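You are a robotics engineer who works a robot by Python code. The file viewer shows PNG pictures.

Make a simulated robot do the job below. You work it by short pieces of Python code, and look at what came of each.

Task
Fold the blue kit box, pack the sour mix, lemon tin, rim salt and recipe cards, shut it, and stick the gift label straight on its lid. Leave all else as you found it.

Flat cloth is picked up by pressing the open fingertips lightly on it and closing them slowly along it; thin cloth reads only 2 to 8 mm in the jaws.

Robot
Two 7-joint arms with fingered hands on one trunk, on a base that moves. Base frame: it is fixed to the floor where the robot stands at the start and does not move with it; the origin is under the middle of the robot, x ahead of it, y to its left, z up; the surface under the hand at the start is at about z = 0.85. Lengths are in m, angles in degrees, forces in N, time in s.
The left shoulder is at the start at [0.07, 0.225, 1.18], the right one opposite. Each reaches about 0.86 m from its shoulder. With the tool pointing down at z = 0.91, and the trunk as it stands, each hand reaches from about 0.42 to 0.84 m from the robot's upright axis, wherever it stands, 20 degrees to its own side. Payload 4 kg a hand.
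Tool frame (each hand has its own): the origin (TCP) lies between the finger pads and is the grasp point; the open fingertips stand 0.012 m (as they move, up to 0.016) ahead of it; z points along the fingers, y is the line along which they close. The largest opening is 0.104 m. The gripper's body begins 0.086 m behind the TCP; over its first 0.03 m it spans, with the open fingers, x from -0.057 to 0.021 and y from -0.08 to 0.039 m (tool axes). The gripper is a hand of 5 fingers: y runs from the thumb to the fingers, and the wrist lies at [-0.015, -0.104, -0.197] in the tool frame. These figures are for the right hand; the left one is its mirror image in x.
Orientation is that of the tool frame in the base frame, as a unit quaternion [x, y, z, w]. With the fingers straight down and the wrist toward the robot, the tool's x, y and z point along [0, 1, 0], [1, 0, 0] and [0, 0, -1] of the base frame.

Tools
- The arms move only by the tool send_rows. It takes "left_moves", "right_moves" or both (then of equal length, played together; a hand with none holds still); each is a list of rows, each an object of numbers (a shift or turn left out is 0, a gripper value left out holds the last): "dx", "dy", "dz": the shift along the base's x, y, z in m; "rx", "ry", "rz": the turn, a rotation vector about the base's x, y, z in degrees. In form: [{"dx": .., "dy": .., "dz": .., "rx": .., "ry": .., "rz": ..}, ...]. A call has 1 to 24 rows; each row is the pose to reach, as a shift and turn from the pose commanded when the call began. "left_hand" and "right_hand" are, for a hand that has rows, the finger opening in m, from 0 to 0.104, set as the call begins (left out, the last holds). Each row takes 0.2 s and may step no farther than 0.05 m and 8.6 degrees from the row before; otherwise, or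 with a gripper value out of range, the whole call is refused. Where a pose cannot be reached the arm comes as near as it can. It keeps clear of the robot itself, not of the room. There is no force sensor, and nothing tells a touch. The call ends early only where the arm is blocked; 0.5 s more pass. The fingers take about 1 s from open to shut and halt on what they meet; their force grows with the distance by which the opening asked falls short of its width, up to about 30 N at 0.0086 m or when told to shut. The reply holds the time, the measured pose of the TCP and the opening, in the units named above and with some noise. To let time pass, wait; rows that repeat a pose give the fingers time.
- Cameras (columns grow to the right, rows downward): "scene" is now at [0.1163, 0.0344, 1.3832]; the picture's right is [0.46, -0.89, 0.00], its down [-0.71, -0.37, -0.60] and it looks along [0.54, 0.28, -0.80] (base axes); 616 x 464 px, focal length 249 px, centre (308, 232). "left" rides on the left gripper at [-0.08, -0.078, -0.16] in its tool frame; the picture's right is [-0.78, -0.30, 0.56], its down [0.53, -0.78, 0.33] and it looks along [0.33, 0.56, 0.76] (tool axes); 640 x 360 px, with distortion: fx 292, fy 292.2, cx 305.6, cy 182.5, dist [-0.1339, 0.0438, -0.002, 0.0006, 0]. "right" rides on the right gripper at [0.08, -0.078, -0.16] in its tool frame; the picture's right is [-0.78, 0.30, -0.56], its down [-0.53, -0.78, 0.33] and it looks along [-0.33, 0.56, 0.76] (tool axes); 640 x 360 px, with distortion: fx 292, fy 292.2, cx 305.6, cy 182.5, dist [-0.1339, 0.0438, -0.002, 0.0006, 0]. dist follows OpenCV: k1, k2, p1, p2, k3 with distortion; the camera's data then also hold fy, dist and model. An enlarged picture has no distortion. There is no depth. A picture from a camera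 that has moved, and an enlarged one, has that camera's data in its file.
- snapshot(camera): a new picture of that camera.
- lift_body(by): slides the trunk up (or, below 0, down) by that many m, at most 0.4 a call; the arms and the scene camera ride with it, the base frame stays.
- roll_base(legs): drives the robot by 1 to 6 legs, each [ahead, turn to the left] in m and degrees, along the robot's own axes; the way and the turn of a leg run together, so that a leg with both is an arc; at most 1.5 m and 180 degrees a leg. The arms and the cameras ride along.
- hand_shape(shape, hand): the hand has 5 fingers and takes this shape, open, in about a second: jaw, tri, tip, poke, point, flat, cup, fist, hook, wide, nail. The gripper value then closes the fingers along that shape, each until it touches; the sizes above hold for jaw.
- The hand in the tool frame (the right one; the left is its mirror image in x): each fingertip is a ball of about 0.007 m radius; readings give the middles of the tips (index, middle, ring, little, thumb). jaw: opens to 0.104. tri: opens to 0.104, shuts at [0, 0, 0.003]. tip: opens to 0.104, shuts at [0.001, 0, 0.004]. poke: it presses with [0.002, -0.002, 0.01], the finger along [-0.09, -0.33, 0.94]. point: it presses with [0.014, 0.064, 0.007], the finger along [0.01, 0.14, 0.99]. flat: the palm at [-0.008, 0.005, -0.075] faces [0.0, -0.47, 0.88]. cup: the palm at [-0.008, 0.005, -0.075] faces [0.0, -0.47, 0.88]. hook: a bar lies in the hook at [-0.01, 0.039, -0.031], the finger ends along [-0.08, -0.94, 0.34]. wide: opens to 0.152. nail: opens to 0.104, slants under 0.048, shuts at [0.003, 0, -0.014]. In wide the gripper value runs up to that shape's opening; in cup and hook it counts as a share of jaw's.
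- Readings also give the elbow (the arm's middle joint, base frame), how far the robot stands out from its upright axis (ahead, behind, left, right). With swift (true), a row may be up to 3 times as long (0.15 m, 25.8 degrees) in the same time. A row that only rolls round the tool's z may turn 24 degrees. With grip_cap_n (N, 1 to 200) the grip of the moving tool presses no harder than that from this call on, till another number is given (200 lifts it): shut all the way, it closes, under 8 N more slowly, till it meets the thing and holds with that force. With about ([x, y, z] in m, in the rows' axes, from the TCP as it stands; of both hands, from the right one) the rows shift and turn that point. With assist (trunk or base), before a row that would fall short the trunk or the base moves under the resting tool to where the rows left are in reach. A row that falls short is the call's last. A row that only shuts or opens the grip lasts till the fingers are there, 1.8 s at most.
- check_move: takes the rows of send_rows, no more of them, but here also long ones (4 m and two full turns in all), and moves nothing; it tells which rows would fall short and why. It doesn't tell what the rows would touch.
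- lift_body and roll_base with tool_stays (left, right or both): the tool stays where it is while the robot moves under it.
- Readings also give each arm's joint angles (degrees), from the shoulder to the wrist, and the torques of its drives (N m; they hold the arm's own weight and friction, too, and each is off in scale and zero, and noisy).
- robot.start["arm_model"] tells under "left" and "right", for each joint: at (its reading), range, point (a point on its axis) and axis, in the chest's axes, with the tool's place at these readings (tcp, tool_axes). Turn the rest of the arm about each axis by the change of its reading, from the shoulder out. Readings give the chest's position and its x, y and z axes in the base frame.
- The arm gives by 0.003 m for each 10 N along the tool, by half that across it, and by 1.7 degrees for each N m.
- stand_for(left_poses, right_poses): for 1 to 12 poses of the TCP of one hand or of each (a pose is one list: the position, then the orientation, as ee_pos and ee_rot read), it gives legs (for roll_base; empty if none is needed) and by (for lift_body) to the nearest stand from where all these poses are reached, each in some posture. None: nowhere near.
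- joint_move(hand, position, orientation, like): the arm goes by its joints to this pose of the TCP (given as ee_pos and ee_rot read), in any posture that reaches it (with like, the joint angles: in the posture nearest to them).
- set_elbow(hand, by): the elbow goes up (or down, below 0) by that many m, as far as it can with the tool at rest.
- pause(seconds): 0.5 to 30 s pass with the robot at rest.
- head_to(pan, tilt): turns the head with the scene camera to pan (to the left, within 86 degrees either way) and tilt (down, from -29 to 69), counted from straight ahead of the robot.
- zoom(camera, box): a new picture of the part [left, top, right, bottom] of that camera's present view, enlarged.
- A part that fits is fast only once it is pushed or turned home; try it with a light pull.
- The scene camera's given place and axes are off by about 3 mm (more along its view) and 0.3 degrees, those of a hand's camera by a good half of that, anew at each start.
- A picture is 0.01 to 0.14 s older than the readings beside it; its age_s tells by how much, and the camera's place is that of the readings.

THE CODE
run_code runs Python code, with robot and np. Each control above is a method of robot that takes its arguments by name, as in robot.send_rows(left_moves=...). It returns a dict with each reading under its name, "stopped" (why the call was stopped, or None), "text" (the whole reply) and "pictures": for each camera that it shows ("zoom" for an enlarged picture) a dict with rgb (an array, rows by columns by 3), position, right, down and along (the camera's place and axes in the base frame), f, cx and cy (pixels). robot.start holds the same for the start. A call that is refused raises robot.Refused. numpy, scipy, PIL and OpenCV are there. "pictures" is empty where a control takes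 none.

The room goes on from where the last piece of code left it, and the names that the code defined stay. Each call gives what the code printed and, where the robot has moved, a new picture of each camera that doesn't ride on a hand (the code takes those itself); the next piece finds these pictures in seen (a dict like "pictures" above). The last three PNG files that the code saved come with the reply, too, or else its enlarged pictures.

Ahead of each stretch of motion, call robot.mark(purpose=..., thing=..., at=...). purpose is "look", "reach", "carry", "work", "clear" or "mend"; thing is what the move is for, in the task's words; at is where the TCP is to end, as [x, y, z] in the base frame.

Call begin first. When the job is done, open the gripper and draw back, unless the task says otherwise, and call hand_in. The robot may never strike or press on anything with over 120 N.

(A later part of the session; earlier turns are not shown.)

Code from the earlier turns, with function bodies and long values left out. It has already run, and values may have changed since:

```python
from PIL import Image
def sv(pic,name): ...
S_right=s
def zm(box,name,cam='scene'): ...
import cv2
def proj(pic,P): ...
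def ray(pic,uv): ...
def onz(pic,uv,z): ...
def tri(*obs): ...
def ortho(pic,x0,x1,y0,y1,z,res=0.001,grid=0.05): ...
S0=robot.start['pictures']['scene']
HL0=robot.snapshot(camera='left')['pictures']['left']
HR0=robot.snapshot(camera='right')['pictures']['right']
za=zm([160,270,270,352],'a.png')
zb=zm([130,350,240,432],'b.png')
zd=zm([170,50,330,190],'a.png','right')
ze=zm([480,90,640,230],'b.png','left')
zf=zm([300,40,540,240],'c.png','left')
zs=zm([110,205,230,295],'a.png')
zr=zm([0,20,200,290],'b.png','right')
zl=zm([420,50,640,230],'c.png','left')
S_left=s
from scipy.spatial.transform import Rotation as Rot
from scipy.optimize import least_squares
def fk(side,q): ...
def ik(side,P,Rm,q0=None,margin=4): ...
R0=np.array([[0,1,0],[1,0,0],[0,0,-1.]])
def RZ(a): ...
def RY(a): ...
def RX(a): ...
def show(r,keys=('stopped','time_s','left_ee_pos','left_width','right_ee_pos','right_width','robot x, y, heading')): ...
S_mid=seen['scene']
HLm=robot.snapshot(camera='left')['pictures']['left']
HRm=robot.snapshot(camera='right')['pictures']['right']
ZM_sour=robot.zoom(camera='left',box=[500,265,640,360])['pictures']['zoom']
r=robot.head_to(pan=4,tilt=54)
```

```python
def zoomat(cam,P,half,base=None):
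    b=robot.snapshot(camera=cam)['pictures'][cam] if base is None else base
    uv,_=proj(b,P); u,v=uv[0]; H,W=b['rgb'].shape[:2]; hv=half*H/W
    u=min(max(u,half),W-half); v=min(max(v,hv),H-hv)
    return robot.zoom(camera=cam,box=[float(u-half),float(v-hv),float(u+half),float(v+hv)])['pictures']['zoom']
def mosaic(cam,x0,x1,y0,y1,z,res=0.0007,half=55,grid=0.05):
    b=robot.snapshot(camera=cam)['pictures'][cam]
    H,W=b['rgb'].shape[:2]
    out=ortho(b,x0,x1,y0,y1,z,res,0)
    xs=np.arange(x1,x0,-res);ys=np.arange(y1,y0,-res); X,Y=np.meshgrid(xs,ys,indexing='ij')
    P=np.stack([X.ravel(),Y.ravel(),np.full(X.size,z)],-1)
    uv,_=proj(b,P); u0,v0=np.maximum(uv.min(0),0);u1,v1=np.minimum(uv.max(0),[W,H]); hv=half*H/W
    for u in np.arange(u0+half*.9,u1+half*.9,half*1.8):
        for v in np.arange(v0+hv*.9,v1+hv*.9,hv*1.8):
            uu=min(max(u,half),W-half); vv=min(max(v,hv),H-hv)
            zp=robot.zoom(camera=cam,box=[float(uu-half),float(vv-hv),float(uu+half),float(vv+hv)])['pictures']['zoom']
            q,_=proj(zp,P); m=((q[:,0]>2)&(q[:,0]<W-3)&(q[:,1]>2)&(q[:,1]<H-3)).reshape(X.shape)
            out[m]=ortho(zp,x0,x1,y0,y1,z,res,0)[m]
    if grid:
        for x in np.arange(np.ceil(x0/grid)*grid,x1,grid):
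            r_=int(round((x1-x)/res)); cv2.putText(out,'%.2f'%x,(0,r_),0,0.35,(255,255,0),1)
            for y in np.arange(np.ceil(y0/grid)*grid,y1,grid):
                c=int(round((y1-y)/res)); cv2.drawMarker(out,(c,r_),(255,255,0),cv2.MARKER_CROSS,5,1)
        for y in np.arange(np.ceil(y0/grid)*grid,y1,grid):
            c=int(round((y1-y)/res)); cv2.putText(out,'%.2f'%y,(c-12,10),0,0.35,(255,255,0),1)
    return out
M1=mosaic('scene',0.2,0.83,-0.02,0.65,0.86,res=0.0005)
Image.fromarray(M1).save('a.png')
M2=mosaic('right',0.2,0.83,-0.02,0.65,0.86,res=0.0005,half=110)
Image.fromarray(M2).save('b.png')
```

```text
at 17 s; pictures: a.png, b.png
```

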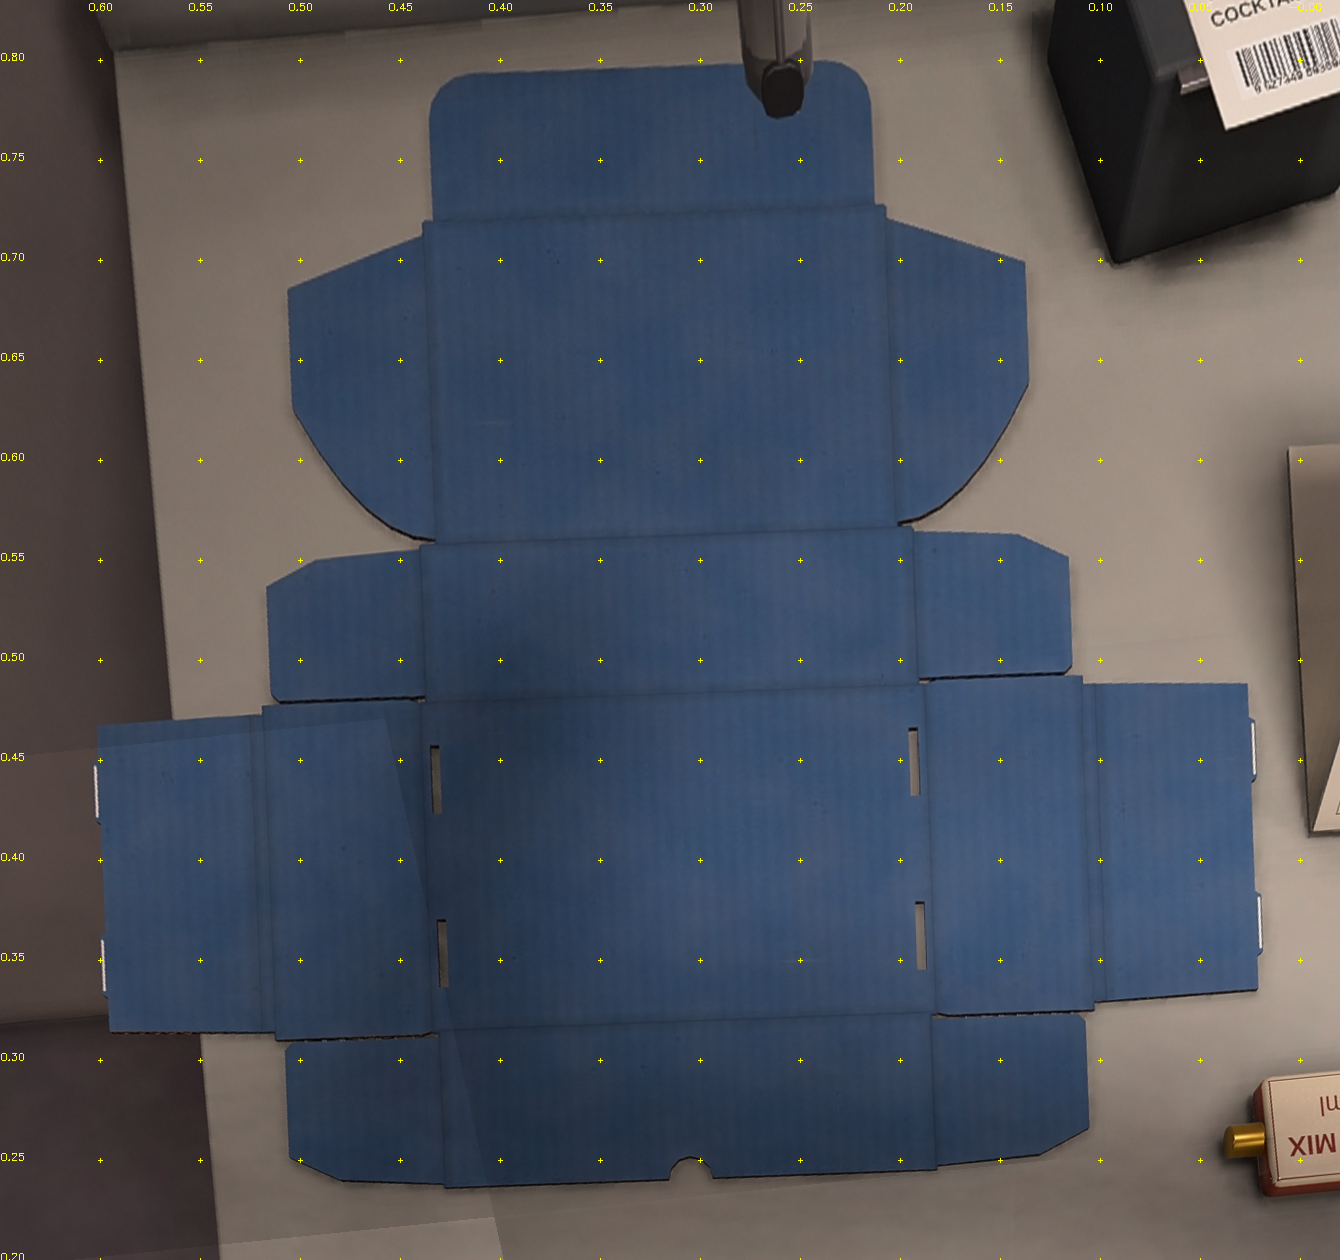

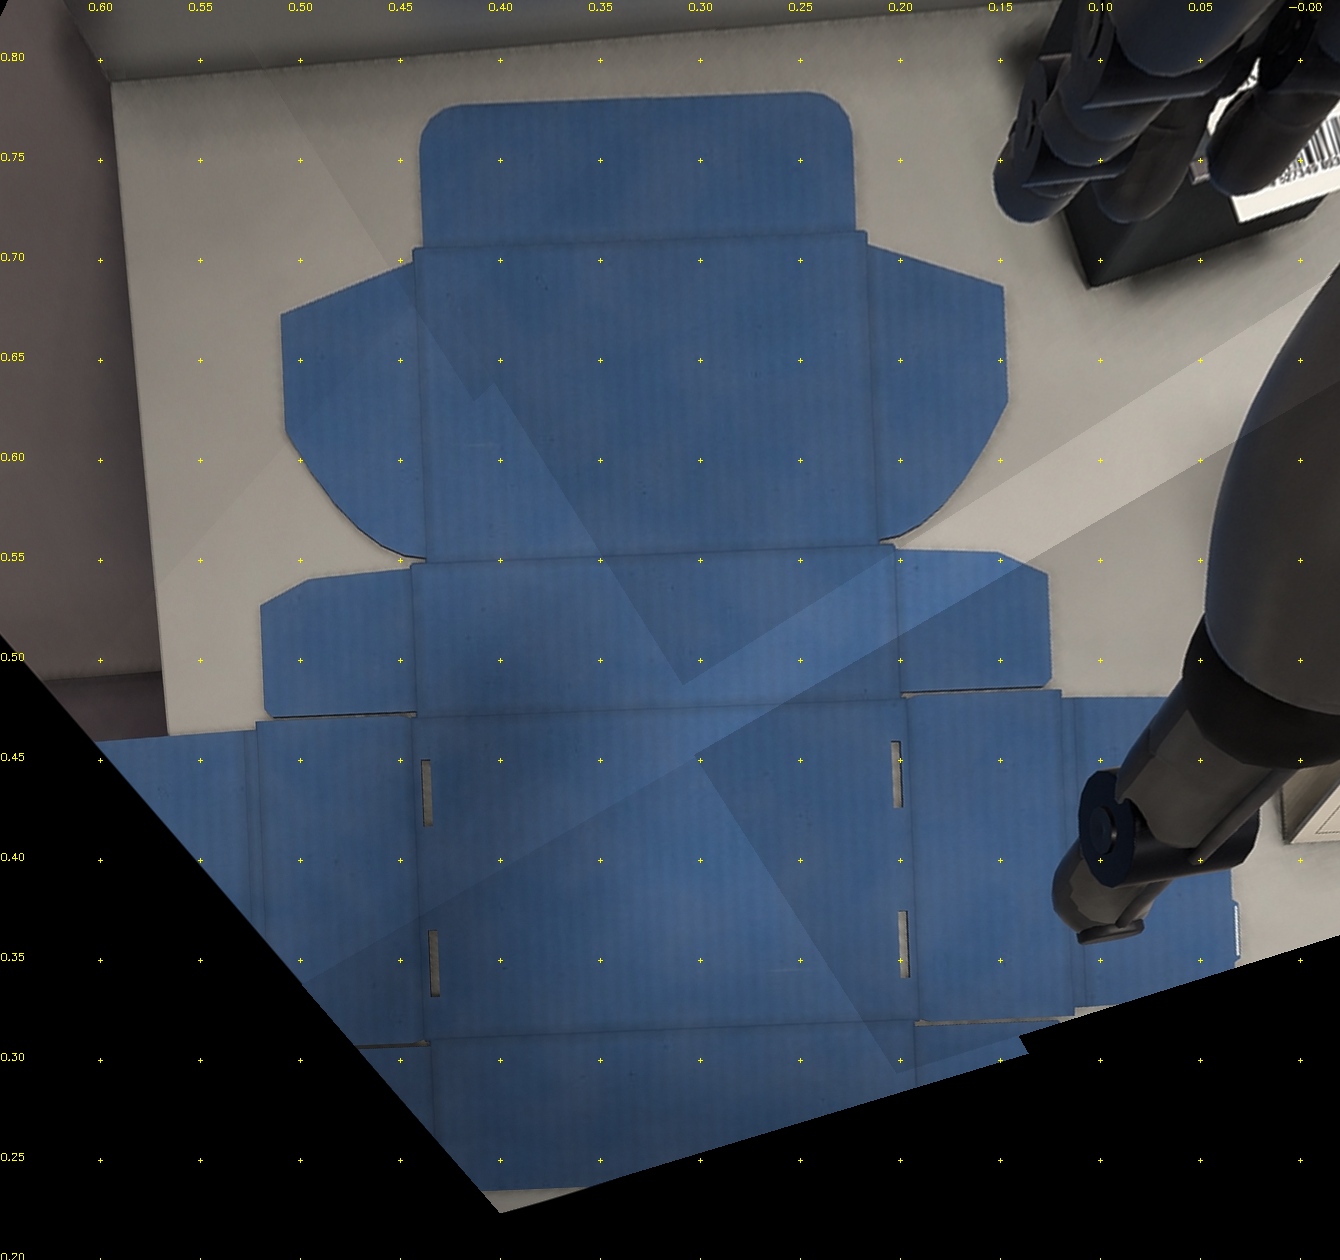

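```python
feat=[(288,289),(293,408),(1025,262),(1028,385),(267,587),(1069,557),(436,750),(438,810),(442,925),(444,985),(914,732),(916,793),(921,906),(922,966),(1247,684),(1257,989),(97,726),(110,1031),(1088,1128),(289,1158),(690,1165),(423,230),(885,212),(440,85),(860,75),(425,545),(905,527),(1075,672),(268,703),(1090,1010),(280,1040)]
F0=np.array([[0.83-r_*0.0005,0.65-c*0.0005,0.86] for c,r_ in feat])
def blue(im):
    im=im.astype(np.float32); return np.clip(((im[...,2]-im[...,0])/(im.sum(-1)+30)+0.02)*6,0,1)
Snow=robot.snapshot(camera='scene')['pictures']['scene']; HRn=robot.snapshot(camera='right')['pictures']['right']
views=[('scene','S0',[S0]),('scene','Sr',[za,zb,zs,S_right]),('scene','Sl',[S_left]),('scene','Sm',[S_mid]),('left','L0',[ze,zl,zf,HL0]),('right','R0',[zd,zr,HR0]),('left','Lm',[ZM_sour,HLm]),
 ('scene','Sn',[robot.zoom(camera='scene',box=b)['pictures']['zoom'] for b in ([195,150,315,240],[290,150,410,240],[195,210,315,300],[290,210,410,300])]),
 ('right','Rn',[robot.zoom(camera='right',box=b)['pictures']['zoom'] for b in ([0,0,320,180],[0,90,320,270],[0,180,320,360])]+[HRn])]
refb=blue(M1); obs=[]
for cam,nm,pl in views:
    cnt=0
    for i,(P,(c,r_)) in enumerate(zip(F0,feat)):
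        for pic in pl:
            uv,zz=proj(pic,[P+[a,b,0] for a in(-.025,.025) for b in(-.025,.025)]); H,W=pic['rgb'].shape[:2]
            if not((uv[:,0]>0).all() and (uv[:,0]<W).all() and (uv[:,1]>0).all() and (uv[:,1]<H).all() and (zz>0).all()): continue
            w=0.04; pt=blue(ortho(pic,P[0]-w+1e-6,P[0]+w,P[1]-w+1e-6,P[1]+w,0.86,0.0005,0))
            T=refb[r_-30:r_+31,c-30:c+31]
            cc=cv2.matchTemplate(cv2.GaussianBlur(pt,(0,0),2),cv2.GaussianBlur(T,(0,0),2),cv2.TM_CCOEFF_NORMED); _,mx,_,(cx,cy)=cv2.minMaxLoc(cc)
            if mx>0.9 and 0<cx<cc.shape[1]-1 and 0<cy<cc.shape[0]-1:
                Q=np.array([P[0]+w-(cy+30)*0.0005,P[1]+w-(cx+30)*0.0005,0.86]); obs.append((cam,nm,i,pic,proj(pic,Q)[0][0],Q-P)); cnt+=1
            break
    print(nm,cnt,np.round(np.median([o[5] for o in obs if o[1]==nm],0),4) if cnt else '')
CAL={c:np.zeros(6) for c in('scene','left','right')}
def corr(pic,e):
    Rm=np.array([pic['right'],pic['down'],pic['along']]).T
    q=dict(pic); q['position']=np.array(pic['position'])+Rm@e[:3]
    R2=Rm@Rot.from_rotvec(e[3:]).as_matrix(); q['right'],q['down'],q['along']=R2[:,0],R2[:,1],R2[:,2]; return q
names=[v[1] for v in views]; n=len(F0)
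rays=[]
for cam,nm,i,pic,uv,_ in obs:
    o,d=ray(pic,uv); Rm=np.array([pic['right'],pic['down'],pic['along']]).T; rays.append((cam,names.index(nm),i,o,Rm,Rm.T@d,pic['f']))
def resid(x):
    E={'scene':x[0:6],'left':x[6:12],'right':x[12:18]}; z0=x[18]; XY=x[19:19+2*n].reshape(n,2); V=x[19+2*n:].reshape(-1,6)
    RE={(c,k):Rot.from_rotvec(E[c][3:]+V[k,3:]).as_matrix() for c,k in set((a[0],a[1]) for a in rays)}
    out=[]
    for cam,k,i,o,Rm,dc,f in rays:
        pc=RE[cam,k].T@(Rm.T@(np.r_[XY[i],z0]-o)-E[cam][:3]-V[k,:3]); out+=list((pc[:2]/pc[2]-dc[:2]/dc[2])/max(0.5/f,0.0007))
    return np.r_[out,E['scene']/[.003,.003,.007,.005,.005,.005],E['left']/[.002,.002,.004,.003,.003,.003],E['right']/[.002,.002,.004,.003,.003,.003],(V/[.0005,.0005,.0005,.0012,.0012,.0012]).ravel(),((XY-F0[:,:2])/0.1).ravel()]
x0=np.r_[np.zeros(18),0.86,F0[:,:2].ravel(),np.zeros(6*len(names))]
sol=least_squares(resid,x0,loss='soft_l1',x_scale=0.002)
x=sol.x; cov=np.linalg.inv(sol.jac.T@sol.jac); sd=np.sqrt(np.diag(cov))
for j,c in enumerate(('scene','left','right')): print(c,np.round(x[6*j:6*j+3]*1000,1),np.round(np.degrees(x[6*j+3:6*j+6]),2),'sd',np.round(sd[6*j:6*j+3]*1000,1))
print('z0',x[18],sd[18],'rms',np.sqrt(np.mean(sol.fun[:2*len(rays)]**2)))
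FB=x[19:19+2*n].reshape(n,2); print(np.round(FB[[0,2,6,12,14,20]],4),np.round(sd[19:21],4))
```

```text
S0 25 [0.     0.0025 0.    ]
Sr 21 [-0.0015  0.0005  0.    ]
Sl 21 [-0.002  0.002  0.   ]
Sm 14 [ 0.     -0.0093  0.    ]
L0 15 [-0.0065  0.004   0.    ]
R0 8 [ 0.017  -0.0005  0.    ]
Lm 0 
Sn 29 [0. 0. 0.]
Rn 21 [-0.0065  0.0055  0.    ]
scene [-1.8  7.4  5. ] [ 0.03  0.04 -0.07] sd [1.2 2.5 2.3]
left [-2.4  1.   3.4] [ 0.44  0.55 -0.05] sd [2.9 1.8 3.1]
right [ 5.   2.4 -0.1] [-0.03  0.08 -0.08] sd [2.6 2.  2.3]
z0 0.8541713682765938 0.003465859276289222 rms 11.07293319234822
[[0.6961 0.521 ]
 [0.6974 0.1293]
 [0.4501 0.4323]
 [0.3732 0.1906]
 [0.5005 0.0268]
 [0.2442 0.3055]] [0.0026 0.0029]
at 17 s; pictures: 068_zoom.png, 069_zoom.png, 070_zoom.png
```

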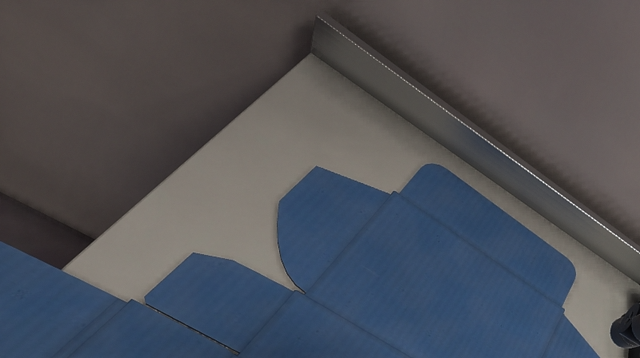

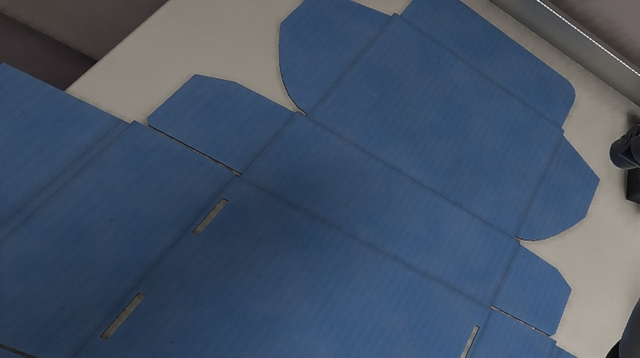

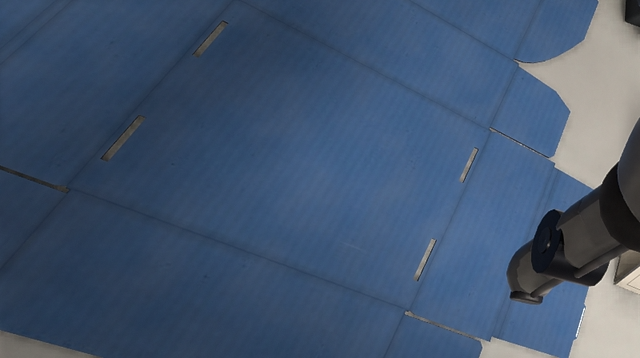

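```python
for nm in names:
    print(nm,[(o[2],int(round(o[5][0]*1000)),int(round(o[5][1]*1000))) for o in obs if o[1]==nm])
```

```text
S0 [(0, -1, 3), (1, -20, 23), (3, 25, -17), (4, 22, 22), (5, 21, -12), (10, 0, 3), (11, 0, 3), (12, 0, 3), (13, -1, 3), (14, 22, -3), (15, 1, 4), (16, 25, -6), (18, -9, -18), (19, 1, 2), (20, 1, 3), (21, 21, 24), (22, 18, -17), (23, 0, 4), (24, 0, -22), (25, 0, 2), (26, 0, 3), (27, 16, -18), (28, -1, 3), (29, -19, -16), (30, 2, 2)]
Sr [(0, 17, 20), (1, 25, 24), (2, 23, 4), (3, 19, -18), (5, 23, -2), (6, -3, 1), (7, -2, 1), (10, -2, 1), (11, -2, 1), (12, -1, 1), (13, -2, 1), (15, -24, 22), (18, -2, 0), (21, 17, 21), (22, 17, -18), (23, -3, 1), (24, 2, -23), (25, -3, -1), (26, -2, 1), (27, 14, -20), (29, -16, -23)]
Sl [(0, 15, 23), (1, -3, 1), (4, 24, 12), (6, -3, 3), (7, -2, 3), (8, -2, 3), (9, -2, 3), (10, -3, 2), (11, -3, 2), (12, -2, 2), (13, -2, 2), (16, 21, -1), (17, -20, 23), (19, -22, -12), (20, 0, 2), (21, 16, 22), (23, 13, 23), (25, -3, 1), (26, -4, 3), (28, -3, 1), (30, -1, 2)]
Sm [(2, 25, -8), (3, 24, -21), (5, 24, -10), (10, -1, -2), (11, -1, -2), (12, 0, -2), (14, 14, -21), (15, -1, -22), (18, 0, -1), (22, 22, -17), (24, 17, -21), (26, -1, -1), (27, -2, -1), (29, -22, -20)]
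L0 [(0, 6, 18), (1, -10, -1), (4, 22, -1), (5, 22, 20), (6, -8, 1), (7, -7, 1), (10, -7, 4), (11, -7, 4), (16, -10, 24), (21, 2, 24), (22, 3, -17), (23, -3, 23), (24, 23, 8), (25, -9, 1), (26, -10, 4)]
R0 [(2, -23, -14), (3, 24, -14), (5, 23, 12), (14, 16, 13), (22, 18, -10), (24, 19, -5), (26, -7, 4), (27, -5, 6)]
Lm []
Sn [(0, 0, 0), (1, 0, 0), (2, 3, -20), (3, -13, -19), (4, 0, 0), (5, 5, -19), (6, 0, 0), (7, 1, 0), (8, 0, 0), (9, 0, 0), (10, 0, 0), (11, 0, 0), (12, 0, 0), (13, 0, 0), (14, 0, 0), (16, 23, -17), (18, 0, 0), (19, -15, 20), (20, 0, 0), (21, 0, 0), (22, 16, -20), (23, 19, 17), (24, 24, -12), (25, 0, 0), (26, 0, 0), (27, 18, -18), (28, 0, 0), (29, 0, 0), (30, 0, 0)]
Rn [(1, -10, 4), (2, -12, 11), (3, -10, 11), (4, 21, 3), (5, -3, -10), (6, -8, 4), (7, -6, 4), (8, -6, 4), (9, -5, 4), (10, -6, 9), (11, -6, 9), (12, -5, 9), (13, -4, 9), (21, -13, 5), (22, 17, -5), (23, -15, 5), (24, 12, 0), (25, -9, 5), (26, -9, 9), (27, -7, 11), (28, -7, 4)]
at 17 s; pictures: none, as the robot has not moved
```

```python
def match_obs(cam,nm,pl,Fs=F0,thr=0.02):
    out=[]
    for i,(P,(c,r_)) in enumerate(zip(Fs,feat)):
        for pic in pl:
            uv,zz=proj(pic,[P+[a,b,0] for a in(-.025,.025) for b in(-.025,.025)]); H,W=pic['rgb'].shape[:2]
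            if not((uv[:,0]>0).all() and (uv[:,0]<W).all() and (uv[:,1]>0).all() and (uv[:,1]<H).all() and (zz>0).all()): continue
            w=0.034; pt=blue(ortho(pic,P[0]-w+1e-6,P[0]+w,P[1]-w+1e-6,P[1]+w,0.86,0.0005,0))
            T=cv2.GaussianBlur(refb,(0,0),2)[r_-30:r_+31,c-30:c+31]
            cc=cv2.matchTemplate(cv2.GaussianBlur(pt,(0,0),2),T,cv2.TM_SQDIFF)/T.size; mn,_,(cx,cy),_=cv2.minMaxLoc(cc)
            if mn<0.35*T.var() and 0<cx<cc.shape[1]-1 and 0<cy<cc.shape[0]-1:
                Q=np.array([P[0]+w-(cy+30)*0.0005,P[1]+w-(cx+30)*0.0005,0.86]); out.append((cam,nm,i,pic,proj(pic,Q)[0][0],Q-P))
            break
    return out
obs=[]
for cam,nm,pl in views:
    o_=match_obs(cam,nm,pl); obs+=o_
    print(nm,[(o[2],int(round(o[5][0]*1000)),int(round(o[5][1]*1000))) for o in o_])
def mkrays():
    global rays
    rays=[]
    for cam,nm,i,pic,uv,_ in obs:
        o,d=ray(pic,uv); Rm=np.array([pic['right'],pic['down'],pic['along']]).T; rays.append((cam,names.index(nm),i,o,Rm,Rm.T@d,pic['f']))
for it in range(2):
    mkrays(); sol=least_squares(resid,x0,loss='soft_l1',x_scale=0.002)
    e=np.linalg.norm(sol.fun[:2*len(rays)].reshape(-1,2),axis=1); obs=[o for o,k in zip(obs,e) if k<3.5]
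x=sol.x; cov=np.linalg.inv(sol.jac.T@sol.jac); sd=np.sqrt(np.diag(cov))
for j,c in enumerate(('scene','left','right')): print(c,np.round(x[6*j:6*j+3]*1000,1),np.round(np.degrees(x[6*j+3:6*j+6]),2),'sd',np.round(sd[6*j:6*j+3]*1000,1))
print('z0',x[18],sd[18],'rms',np.sqrt(np.mean(sol.fun[:2*len(rays)]**2)),len(rays))
FB=x[19:19+2*n].reshape(n,2); print(np.round(FB[[0,2,6,12,14,20]],4),np.round(sd[19:21],4))
print(np.round(x[19+2*n:].reshape(-1,6)*1000,1))
```

```text
S0 [(0, -1, 3), (1, 2, 4), (2, -1, 6), (3, 1, 5), (4, -1, 3), (5, -1, 5), (6, 1, 4), (7, -1, 4), (8, 1, 4), (9, -1, 3), (10, 1, 3), (11, -1, 3), (12, 1, 3), (13, -1, 3), (14, -2, 4), (15, 1, 4), (16, -1, 4), (17, 1, 5), (18, 1, 3), (19, 1, 2), (20, 2, 3), (21, -2, 4), (22, -1, 5), (23, 0, 4), (24, -1, 5), (25, 0, 2), (26, 0, 3), (27, -1, 4), (28, -1, 2), (29, 1, 4), (30, 2, 2)]
Sr [(0, -4, 1), (1, -3, 0), (2, -3, 2), (3, -2, 1), (5, -3, 1), (6, -2, 1), (7, -2, 1), (10, -1, 1), (11, -2, 1), (12, -1, 1), (13, -2, 1), (14, -2, 3), (15, 0, 2), (18, -2, 0), (21, -4, 1), (22, -3, 1), (23, -3, 1), (24, -3, 1), (25, -3, 0), (26, -2, 1), (27, -3, 1), (29, 0, 2)]
Sl [(0, -4, 1), (1, -3, 1), (4, -4, 1), (6, -1, 3), (7, -3, 3), (8, -1, 3), (9, -3, 3), (10, -2, 2), (11, -4, 2), (12, -1, 2), (13, -2, 2), (16, -3, 2), (17, -1, 4), (19, 8, 3), (20, 0, 2), (21, -5, 1), (23, -6, 1), (25, -3, 1), (26, -4, 3), (28, -3, 1), (30, 0, 2)]
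Sm [(2, -2, 1), (3, -1, 1), (5, -1, 1), (10, 1, -2), (11, -2, -2), (12, 2, -2), (14, -2, 0), (15, 2, 0), (18, 1, -1), (22, -3, -1), (24, -3, 0), (26, -1, -1), (27, -2, -1), (29, 1, -1)]
L0 [(0, -12, -1), (1, -11, -1), (2, -12, 6), (3, -10, 5), (4, -9, -1), (5, -9, 5), (6, -8, 1), (7, -6, 1), (10, -7, 4), (11, -7, 4), (21, -13, 0), (22, -13, 4), (23, -15, 0), (24, -15, 4), (25, -9, 1), (26, -10, 4), (28, -7, -3)]
R0 [(2, -10, 6), (3, -9, 6), (5, -7, 6), (14, -5, 8), (22, -11, 4), (24, -13, 4), (26, -7, 4), (27, -5, 6)]
Lm []
Sn [(0, 0, 0), (1, 0, 0), (2, 0, 0), (3, 1, 0), (4, 0, 0), (5, 0, 0), (6, 0, 0), (7, 1, 0), (8, 0, 0), (9, 0, 0), (10, 0, 0), (11, 0, 0), (12, 0, 0), (13, 0, 0), (14, 0, 0), (16, 0, 0), (18, 0, 0), (19, 0, 0), (20, 0, 0), (21, 0, 0), (22, 0, 0), (23, 0, 0), (24, 0, 0), (25, 0, 0), (26, 0, 0), (27, 0, 0), (28, 0, 0), (29, 0, 0), (30, 0, 0)]
Rn [(0, -12, 4), (1, -11, 4), (2, -12, 11), (3, -10, 11), (4, -9, 4), (5, -8, 11), (6, -7, 5), (7, -6, 5), (8, -5, 5), (9, -4, 5), (10, -7, 9), (11, -6, 9), (12, -5, 9), (13, -3, 9), (21, -13, 6), (22, -12, 10), (23, -15, 5), (24, -15, 9), (25, -9, 6), (26, -9, 9), (27, -7, 11), (28, -7, 4)]
scene [-1.5  3.5  5.3] [-0.27 -0.07 -0.12] sd [0.8 1.7 1.8]
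left [-0.1 -0.8  2.3] [-0.03 -0.06 -0.08] sd [1.4 1.4 2.2]
right [2.4 0.3 0.9] [-0.07  0.05 -0.07] sd [1.8 1.3 1.9]
z0 0.8528765391028188 0.0028327324216800708 rms 0.5415746804811459 163
[[0.6787 0.5084]
 [0.6932 0.1416]
 [0.4502 0.4344]
 [0.374  0.1924]
 [0.4841 0.0304]
 [0.2448 0.3073]] [0.002  0.0017]
[[ 0.2  0.1 -0.7 -0.2  0.5  0.3]
 [-0.2 -0.   0.2  0.2 -0.2 -0.2]
 [-0.1 -0.1  0.1  0.7 -0.  -0.2]
 [ 0.2  0.2 -0.1 -0.6  0.4 -0.2]
 [-0.  -0.   0.  -0.1 -0.2 -0.2]
 [-0.  -0.1  0.   0.5 -0.3 -0.5]
 [ 0.   0.   0.  -0.  -0.   0. ]
 [-0.1 -0.2  0.3 -0.2 -0.8  0.1]
 [ 0.1  0.1  0.  -0.8  0.5  0.3]]
at 17 s; pictures: none, as the robot has not moved
```

```python
sol=least_squares(lambda x:np.r_[resid(x),(x[18]-0.8518)/0.002],sol.x,loss='soft_l1',x_scale=0.002); x=sol.x
CAL={'scene':x[0:6].copy(),'left':x[6:12].copy(),'right':x[12:18].copy()}; print(x[18])
def snap(cam): return corr(robot.snapshot(camera=cam)['pictures'][cam],CAL[cam])
def zoom(cam,box): return corr(robot.zoom(camera=cam,box=[float(b) for b in box])['pictures']['zoom'],CAL[cam])
def zat(cam,P,half,name=None):
    b=snap(cam); uv,_=proj(b,P); u,v=uv[0]; H,W=b['rgb'].shape[:2]; hv=half*H/W
    u=min(max(u,half),W-half); v=min(max(v,hv),H-hv)
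    zp=zoom(cam,[u-half,v-hv,u+half,v+hv])
    if name: sv(zp,name)
    return zp
Sc=corr(Snow,CAL['scene'])
def m1(c,r_): return onz(Sc,proj(Snow,[0.83-r_*0.0005,0.65-c*0.0005,0.86])[0][0],0.852)
cFL,cFR,cBL,cBR=m1(435,1033),m1(933,1013),m1(423,702),m1(921,683)
C=(cFL+cFR+cBL+cBR)/4; v=(m1(423,222)+m1(885,205))/2-(m1(445,1188)+m1(936,1169))/2; yaw=np.degrees(np.arctan2(v[1],v[0])); print(C,yaw)
for nm,p in dict(cFL=(435,1033),cFR=(933,1013),cBL=(423,702),cBR=(921,683),fwL=(445,1188),fwR=(936,1169),fwLh=(439,1035),notchtop=(690,1157),notchL=(668,1179),earFRa=(1088,1128),earFRb=(1039,1155),earFRc=(1084,1020),earFRd=(938,1166),sideR1=(1082,676),sideR1f=(1094,1010),sideR2=(1096,684),innerRb=(1247,684),innerRf=(1257,989),tabRa=(1255,718),tabRb=(1256,781),slotRa=(909,728),slotRb=(920,796),bwR=(913,527),bwL=(420,545),lidRh=(897,525),lidR=(885,205),lidL=(423,222),wingA=(1025,262),wingB=(1028,385),wing0=(886,218),tuckR=(874,205),tucktop=(650,67),earBRa=(1069,557),earBRb=(1018,535),earBRc=(1071,668)).items():
    print(nm,np.round((RZ(-yaw)@(m1(*p)-C))[:2]*1000,1),end='; ')
for nm,p in dict(tabBL=(116,51),tabL=(220,1255)).items(): print(nm,np.round(m1(*p),3))
print('table front',np.round(onz(Sc,(202,321),0.85),3),np.round(onz(Sc,(585,329),0.85),3))
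```

```text
0.8521588048460444
[0.39753649 0.31298807 0.852     ] 2.285951503489902
cFL [-82.7 124.6]; cFR [ -81.9 -124.4]; cBL [ 82.1 124.2]; cBR [  82.4 -124.5]; fwL [-160.1  122.6]; fwR [-159.7 -123. ]; fwLh [-83.7 122.7]; notchtop [-149.2   -0.3]; notchL [-159.7   11.1]; earFRa [-142.1 -199.7]; earFRb [-154.6 -174.7]; earFRc [ -88.2 -199.7]; earFRd [-158.3 -124.1]; sideR1 [  82.9 -204.9]; sideR1f [ -83.4 -204.9]; sideR2 [  78.7 -211.7]; innerRb [  75.9 -287.1]; innerRf [ -76.  -286.7]; tabRa [  58.9 -290.5]; tabRb [  27.6 -289.9]; slotRa [  60.3 -117.7]; slotRb [  26.3 -121.9]; bwR [ 160.  -123.3]; bwL [160.1 122.7]; lidRh [ 161.3 -115.4]; lidR [ 320.1 -115.3]; lidL [320.1 115. ]; wingA [ 289.3 -184. ]; wingB [ 228.3 -183.3]; wing0 [ 313.6 -115.6]; tuckR [ 320.3 -109.8]; tucktop [392.6  -0.9]; earBRa [ 142.3 -200.6]; earBRb [ 154.1 -175.5]; earBRc [  87.1 -199.6]; tabBL [0.797 0.593 0.852]
tabL [0.199 0.542 0.852]
table front [0.131 0.53  0.85 ] [ 0.209 -0.397  0.85 ]
at 17 s; pictures: none, as the robot has not moved
```

```python
zoom_a=zoom('right',[215,280,345,353]); sv(zoom_a,'a.png')
sv(zoom('scene',[25,80,135,175]),'b.png')
sv(zoom('right',[285,130,405,200]),'c.png')
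```

```text
at 17 s; pictures: a.png, b.png, c.png
```

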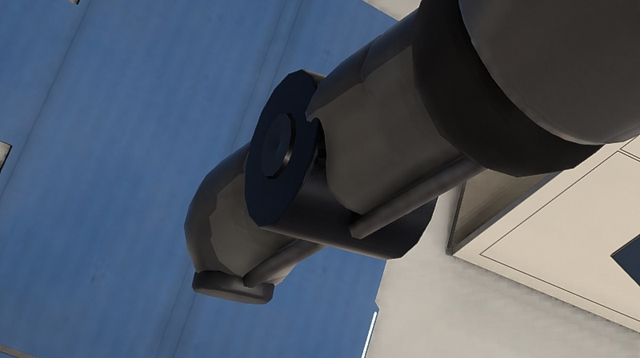

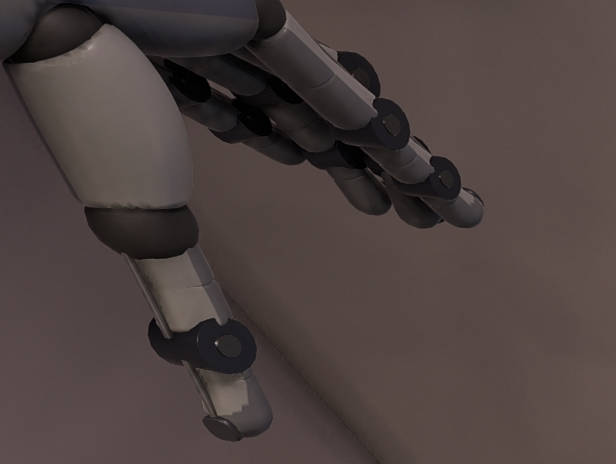

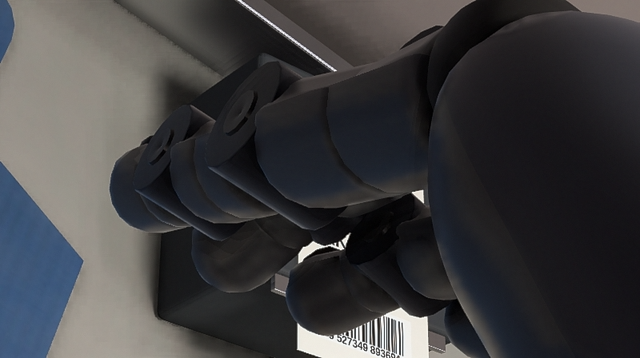

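```python
YAW=yaw; CB=C.copy()
def B(X,Y,Z=0.0): return CB+RZ(YAW)@np.array([X,Y,Z])
def toB(P): return RZ(-YAW)@(np.array(P)-CB)
def RB(yw=0,pitch=0,roll=0): return RZ(YAW+yw)@RY(-pitch)@RX(roll)@R0   # pitch>0: fingers point forward
CMD={}; LAST={}
def sync(r,sides=('left','right')):
    for s in sides: CMD[s]=(np.array(r[s+'_ee_pos'],float),Rot.from_quat(r[s+'_ee_rot']).as_matrix())
def rows_of(side,poses):
    p0,Rm0=CMD[side]; out=[]
    for p,Rm in poses:
        d=p-p0; rv=np.degrees(Rot.from_matrix(Rm@Rm0.T).as_rotvec())
        out.append(dict(dx=float(d[0]),dy=float(d[1]),dz=float(d[2]),rx=float(rv[0]),ry=float(rv[1]),rz=float(rv[2])))
    return out
def path(side,wps,v=0.04,w=7.5,start=None):
    """wps: (p,R) or (p,R,step); even resampling by time"""
    cur=CMD[side] if start is None else start; segs=[];T=0
    for wp in wps:
        p,Rm=np.array(wp[0],float),wp[1]; vv=wp[2] if len(wp)>2 else v
        rv=Rot.from_matrix(Rm@cur[1].T).as_rotvec(); t=max(np.linalg.norm(p-cur[0])/vv,np.degrees(np.linalg.norm(rv))/w,1e-6)
        segs.append((T,t,cur,p,rv));T+=t;cur=(p,Rm)
    return segs,T
def sample(segs,T,N):
    out=[]
    for k in range(1,N+1):
        tt=T*k/N
        for T0,t,cur,p,rv in segs:
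            if tt<=T0+t+1e-9: break
        a=min(max((tt-T0)/t,0),1); out.append((cur[0]+a*(p-cur[0]),Rot.from_rotvec(a*rv).as_matrix()@cur[1]))
    return out
def plan(L=None,R=None,v=0.04,w=7.5):
    P={s:path(s,wp,v,w) for s,wp in(('left',L),('right',R)) if wp}
    N=max(1,int(np.ceil(max(T for _,T in P.values())-1e-6)))
    return {s:sample(sg,T,N) for s,(sg,T) in P.items()}
def check(L=None,R=None,v=0.04,w=7.5):
    P=plan(L,R,v,w); N=len(list(P.values())[0]); idx=np.unique(np.linspace(0,N-1,min(N,24)).round().astype(int))
    r=robot.check_move(**{s+'_moves':rows_of(s,[P[s][i] for i in idx]) for s in P}); print(N,'rows;',r['text'][:600]); return r
def go(L=None,R=None,lh=None,rh=None,v=0.04,w=7.5,quiet=False,**kw):
    P=plan(L,R,v,w); N=len(list(P.values())[0]); nch=int(np.ceil(N/24)); cuts=np.linspace(0,N,nch+1).round().astype(int)
    for a,b in zip(cuts[:-1],cuts[1:]):
        args={s+'_moves':rows_of(s,P[s][a:b]) for s in P}
        if a==0:
            if lh is not None: args['left_hand']=lh
            if rh is not None: args['right_hand']=rh
        r=robot.send_rows(**args,**kw); LAST['r']=r
        for s in P: CMD[s]=P[s][b-1]
        if r['stopped']:
            print('STOPPED',r['stopped']); sync(r,list(P)); raise RuntimeError(r['text'][:500])
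    if not quiet:
        for s in P:
            e=np.array(r[s+'_ee_pos'])-CMD[s][0]; ea=np.degrees(Rot.from_matrix(Rot.from_quat(r[s+'_ee_rot']).as_matrix()@CMD[s][1].T).magnitude())
            print(s,'N',N,'box',np.round(toB(r[s+'_ee_pos'])*1000,1),'err',np.round(e*1000,1),'%.1fdeg'%ea,'w',r[s+'_width'],'q',r[s+'_joint angles'])
    return r
def tips(side,r=None):
    r=r or LAST['r']; return np.array(r[side+'_ee_pos'])+np.array(r[side+'_fingertips'])@Rot.from_quat(r[side+'_ee_rot']).as_matrix().T
robot.mark(purpose='reach',thing='blue kit box front wall',at=B(-0.14,-0.05,0.02).tolist())
r=robot.hand_shape(shape='nail',hand='right'); LAST['r']=r; sync(r); print(r['right_fingertips'],r['right_width'])
check(L=[(B(0.04,0.15,0.05),RB())],R=[(B(-0.14,-0.05,0.05),RB())])
check(L=[(B(0.0,0.09,0.01),RB(-40))],R=[(B(-0.14,-0.05,0.01),RB(30))])
sv(snap('right'),'a.png')
```

```text
[[0.0001, 0.0585, 0.0013], [-0.0091, -0.0033, -0.0433], [-0.0255, -0.0086, -0.0506], [-0.0371, -0.0094, -0.0559], [-0.0002, -0.0591, 0.002]] 0.0979
10 rows; every row is in reach
left fingertips at the last pose, as now bent (base frame): [[0.488, 0.461, 0.899], [0.488, 0.478, 0.898], [0.489, 0.495, 0.902], [0.485, 0.51, 0.921], [0.371, 0.462, 0.9]]
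right fingertips at the last pose, as now bent (base frame): [[0.318, 0.26, 0.9], [0.256, 0.248, 0.946], [0.253, 0.232, 0.953], [0.253, 0.22, 0.961], [0.2, 0.255, 0.9]]
12 rows; every row is in reach
left fingertips at the last pose, as now bent (base frame): [[0.434, 0.363, 0.859], [0.446, 0.376, 0.858], [0.457, 0.388, 0.862], [0.464, 0.402, 0.881], [0.346, 0.439, 0.86]]
right fingertips at the last pose, as now bent (base frame): [[0.309, 0.288, 0.86], [0.261, 0.247, 0.908], [0.267, 0.232, 0.915], [0.272, 0.222, 0.922], [0.209, 0.225, 0.86]]
at 18 s; pictures: scene, a.png
```

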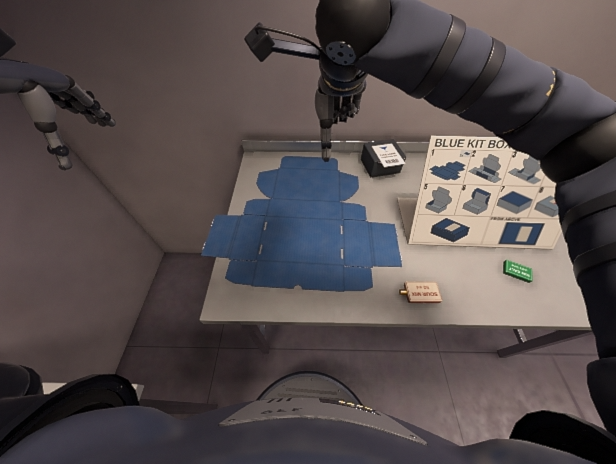

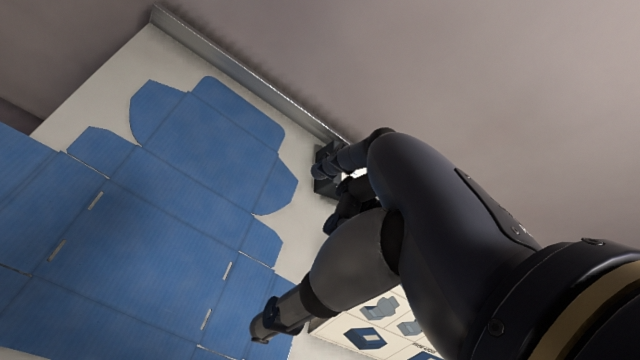

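```python
Lw=[(B(-0.01,0.10,0.12),RB(-60)),(B(-0.01,0.10,0.03),RB(-60),0.03)]
Rw=[(B(-0.145,-0.07,0.10),RB(0)),(B(-0.145,-0.07,0.022),RB(0),0.03)]
c=check(L=Lw,R=Rw)
if 'every row is in reach' in c['text']:
    r=go(L=Lw,R=Rw,lh=0.0,rh=0.036); print(r['right_fingertips'],r['left_fingertips'])
    print(np.round([toB(p)*1000 for p in tips('right')],1))
    zat('right',tips('right')[4],90,'a.png'); zat('left',tips('right')[4],90,'b.png'); zat('scene',tips('right')[4],60,'c.png')
```

```text
13 rows; every row is in reach
left fingertips at the last pose, as now bent (base frame): [[0.408, 0.36, 0.879], [0.423, 0.369, 0.878], [0.438, 0.377, 0.882], [0.449, 0.387, 0.901], [0.351, 0.462, 0.88]]
right fingertips at the last pose, as now bent (base frame): [[0.314, 0.239, 0.872], [0.252, 0.228, 0.921], [0.25, 0.212, 0.929], [0.248, 0.201, 0.936], [0.196, 0.235, 0.872]]
left N 13 box [-11.   98.9  30.9] err [-1.  -1.1  0.9] 0.2deg w 0.0132 q [31.0, 35.9, -38.4, 93.9, 63.3, -65.1, -29.0]
right N 13 box [-145.2  -71.2   21.7] err [-0.1 -1.2 -0.3] 0.1deg w 0.037 q [63.8, 22.3, -106.7, 118.7, -160.7, 89.6, -74.0]
[[0.0019, 0.0255, -0.0141], [-0.0095, -0.0036, -0.0476], [-0.0247, -0.0071, -0.0562], [-0.0364, -0.0081, -0.062], [0.0016, -0.0257, -0.0163]] [[-0.0056, 0.0094, 0.0036], [0.0116, 0.0132, 0.0039], [0.0266, 0.0126, -0.0006], [0.0426, 0.0077, -0.0123], [-0.0018, -0.0177, 0.0035]]
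[[-119.7  -69.2   35.8]
 [-148.8  -80.7   69.3]
 [-152.2  -95.9   77.9]
 [-153.2 -107.6   83.7]
 [-170.9  -69.6   38. ]]
at 24 s; pictures: scene, a.png, b.png, c.png
```

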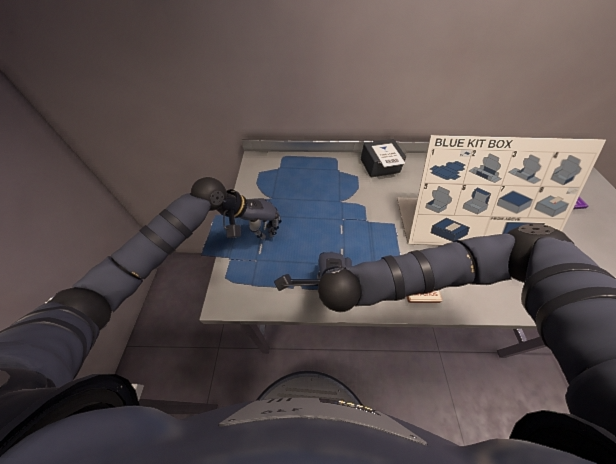

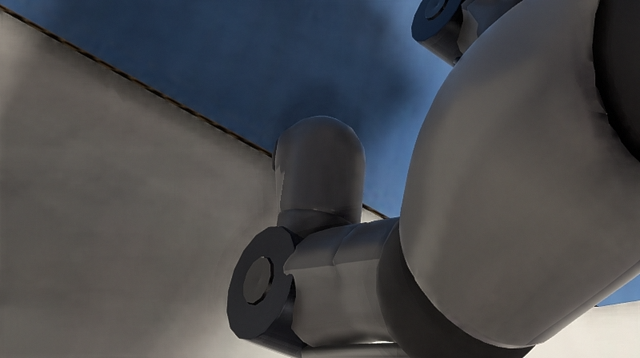

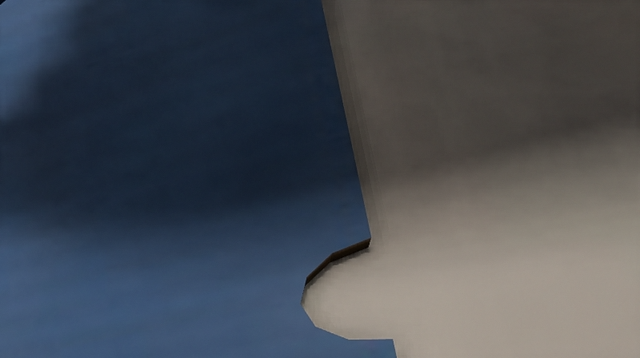

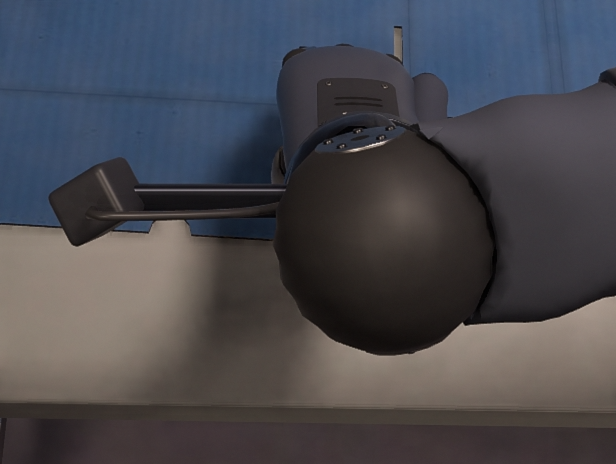

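```python
sv(snap('left'),'a.png'); sv(snap('right'),'b.png'); sv(zoom('right',[200,130,440,265]),'c.png')
print(proj(snap('right'),tips('right'))[0])
```

```text
[[318.58678516 199.46987408]
 [356.86562247 236.10947234]
 [386.86413796 251.79989106]
 [409.34886059 261.22990198]
 [296.73311037 271.5185335 ]]
at 24 s; pictures: a.png, b.png, c.png
```

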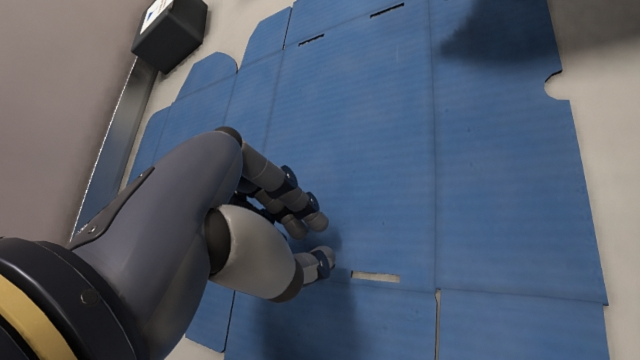

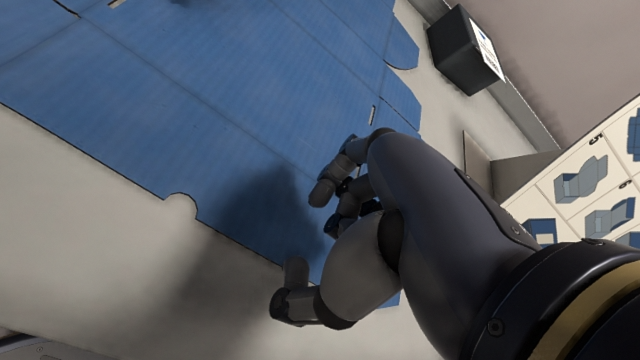

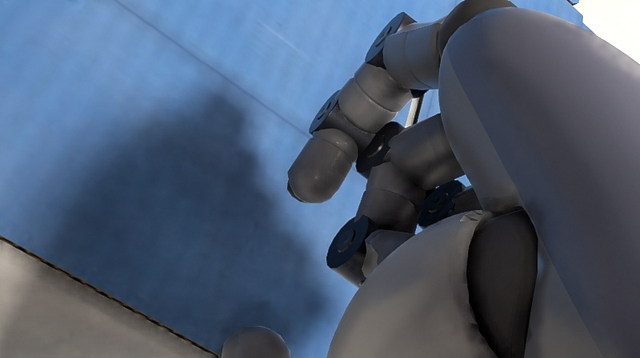

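```python
hr=snap('right'); hl=snap('left'); r=LAST['r']
Pt=np.array(r['right_ee_pos']);Rt=Rot.from_quat(r['right_ee_rot']).as_matrix()
def ontoolx(pic,uv,xv):
    o,d=ray(pic,uv); o=Rt.T@(o-Pt); d=Rt.T@d; return o+d*(xv-o[0])/d[0]
print('thumb joint',ontoolx(hr,(279,305),0.011),'thumb tip',ontoolx(hr,(296,269),0.0016))
zz=zoom('right',[200,130,440,265])
print('DIP',ontoolx(zz,(322,114),0.010),'PIP',ontoolx(zz,(385,36),0.011),'tip',ontoolx(zz,(311,181),0.002),'nail',ontoolx(zz,(294,195),0.002))
for uv in [(0,102),(163,199),(197,219),(280,266)]: print(np.round(toB(onz(hr,uv,0.852))*1000,1))
for uv in [(562,72),(569,101),(607,304),(438,289)]: print(np.round(toB(onz(hl,uv,0.852))*1000,1))
```

```text
thumb joint [ 0.011      -0.04890703 -0.02740377] thumb tip [ 0.0016     -0.02394859 -0.01451323]
DIP [ 0.01        0.03896453 -0.02201072] PIP [ 0.011       0.05387064 -0.04260443] tip [ 0.002       0.02608873 -0.01279659] nail [ 0.002       0.02387012 -0.00615942]
[-159.2  109.8    0. ]
[-159.3   12.5    0. ]
[-159.4  -11.3    0. ]
[-159.9  -76.2    0. ]
[-160.6  -10.3    0. ]
[-161.    10.8    0. ]
[-160.8  121.5    0. ]
[-85.6 122.1   0. ]
at 24 s; pictures: 094_zoom.png
```

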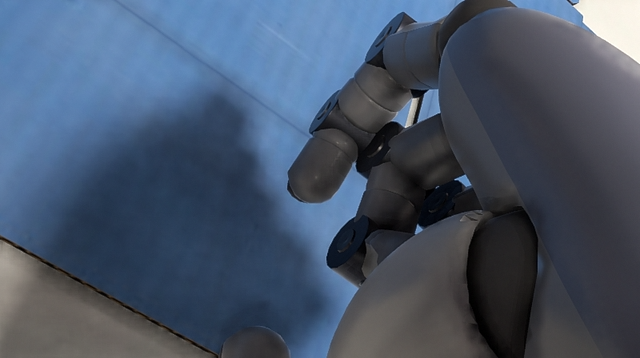

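```python
def at(P,Rm,off): return (np.array(P)-Rm@np.array(off),Rm)
TH=np.array([0.0016,-0.0257,-0.0163]); IX=np.array([0.0019,0.0255,-0.0141])
def rep(side):
    r=LAST['r']; print(side,'tips box',np.round([toB(p)*1000 for p in tips(side)[[0,4]]],1).tolist(),'tool',np.array(r[side+'_fingertips'])[[0,4]].tolist(),'tq',r[side+'_joint torques'])
robot.mark(purpose='reach',thing='blue kit box front wall',at=at(B(-0.172,-0.07,0.0045),RB(0,7),TH)[0].tolist())
r=go(L=[(B(-0.01,0.10,0.0095),RB(-60))],R=[at(B(-0.172,-0.07,0.0045),RB(0,7),TH)],v=0.009)
rep('right');rep('left')
zat('right',tips('right')[4],70,'a.png'); zat('left',tips('left')[0],90,'b.png')
```

```text
left N 4 box [-10.4  99.   14. ] err [-0.4 -1.   4.5] 0.2deg w 0.0003 q [30.0, 35.0, -38.8, 91.5, 62.9, -62.9, -31.0]
right N 4 box [-144.   -70.9   -7. ] err [0.5 0.7 1.5] 0.3deg w 0.037 q [74.6, 13.1, -127.5, 115.9, -163.7, 86.5, -52.9]
right tips box [[-120.4, -69.0, 10.1], [-171.5, -69.4, 6.1]] tool [[0.0019, 0.0255, -0.0141], [0.0016, -0.0257, -0.0163]] tq [11.68, -0.27, 4.1, 1.53, -0.39, 0.3, -0.11]
left tips box [[-15.1, 91.5, 9.9], [-11.2, 99.4, 13.1]] tool [[-0.0078, 0.0041, 0.0041], [-0.0005, -0.0007, 0.0009]] tq [10.23, 2.99, 3.97, 4.61, 0.35, 0.31, -0.01]
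at 25 s; pictures: scene, a.png, b.png
```

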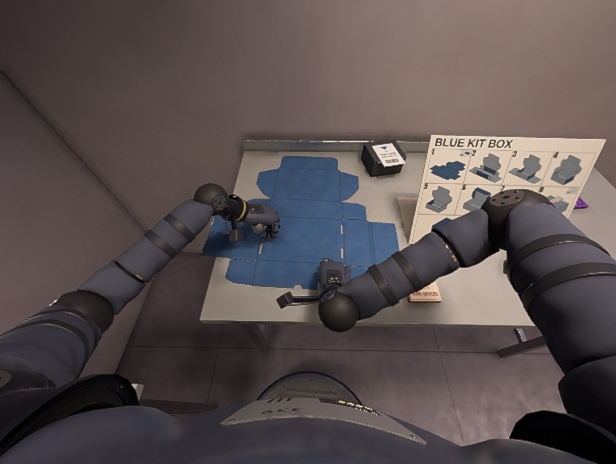

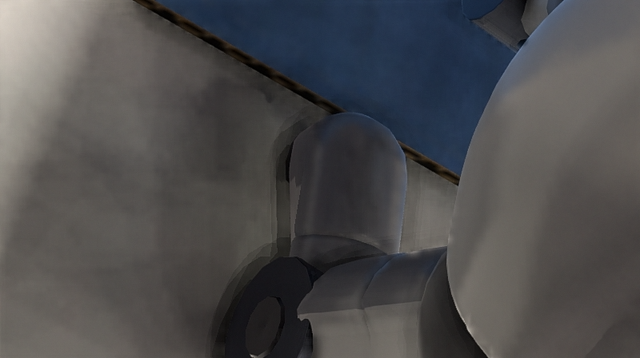

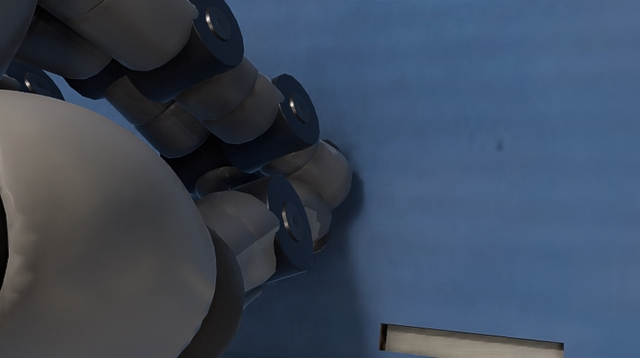

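```python
robot.mark(purpose='work',thing='blue kit box front wall',at=at(B(-0.159,-0.07,0.0045),RB(0,7),TH)[0].tolist())
r=go(L=[(B(-0.01,0.10,0.0115),RB(-60))],R=[at(B(-0.159,-0.07,0.0048),RB(0,7),TH)],v=0.004)
rep('right');rep('left')
zat('right',tips('right')[4],70,'a.png'); sv(snap('left'),'b.png')
```

```text
left N 4 box [-11.6  99.8  12.3] err [-1.6 -0.3  0.8] 0.0deg w 0.0003 q [30.0, 35.0, -38.9, 91.6, 62.9, -63.0, -30.9]
right N 4 box [-133.3  -72.2   -4.5] err [-1.8 -0.7  3.7] 0.5deg w 0.0364 q [75.6, 13.5, -127.0, 114.6, -162.5, 84.2, -54.1]
right tips box [[-109.6, -70.3, 12.4], [-162.1, -71.5, 6.5]] tool [[0.0019, 0.0255, -0.0141], [0.0008, -0.0273, -0.0142]] tq [12.84, 1.26, 4.82, 0.26, -0.73, 0.35, -0.12]
left tips box [[-16.3, 92.3, 8.2], [-12.3, 100.1, 11.4]] tool [[-0.0078, 0.0041, 0.0041], [-0.0005, -0.0007, 0.0009]] tq [11.88, 3.85, 4.27, 4.84, 0.47, 0.25, 0.04]
at 26 s; pictures: scene, a.png, b.png
```

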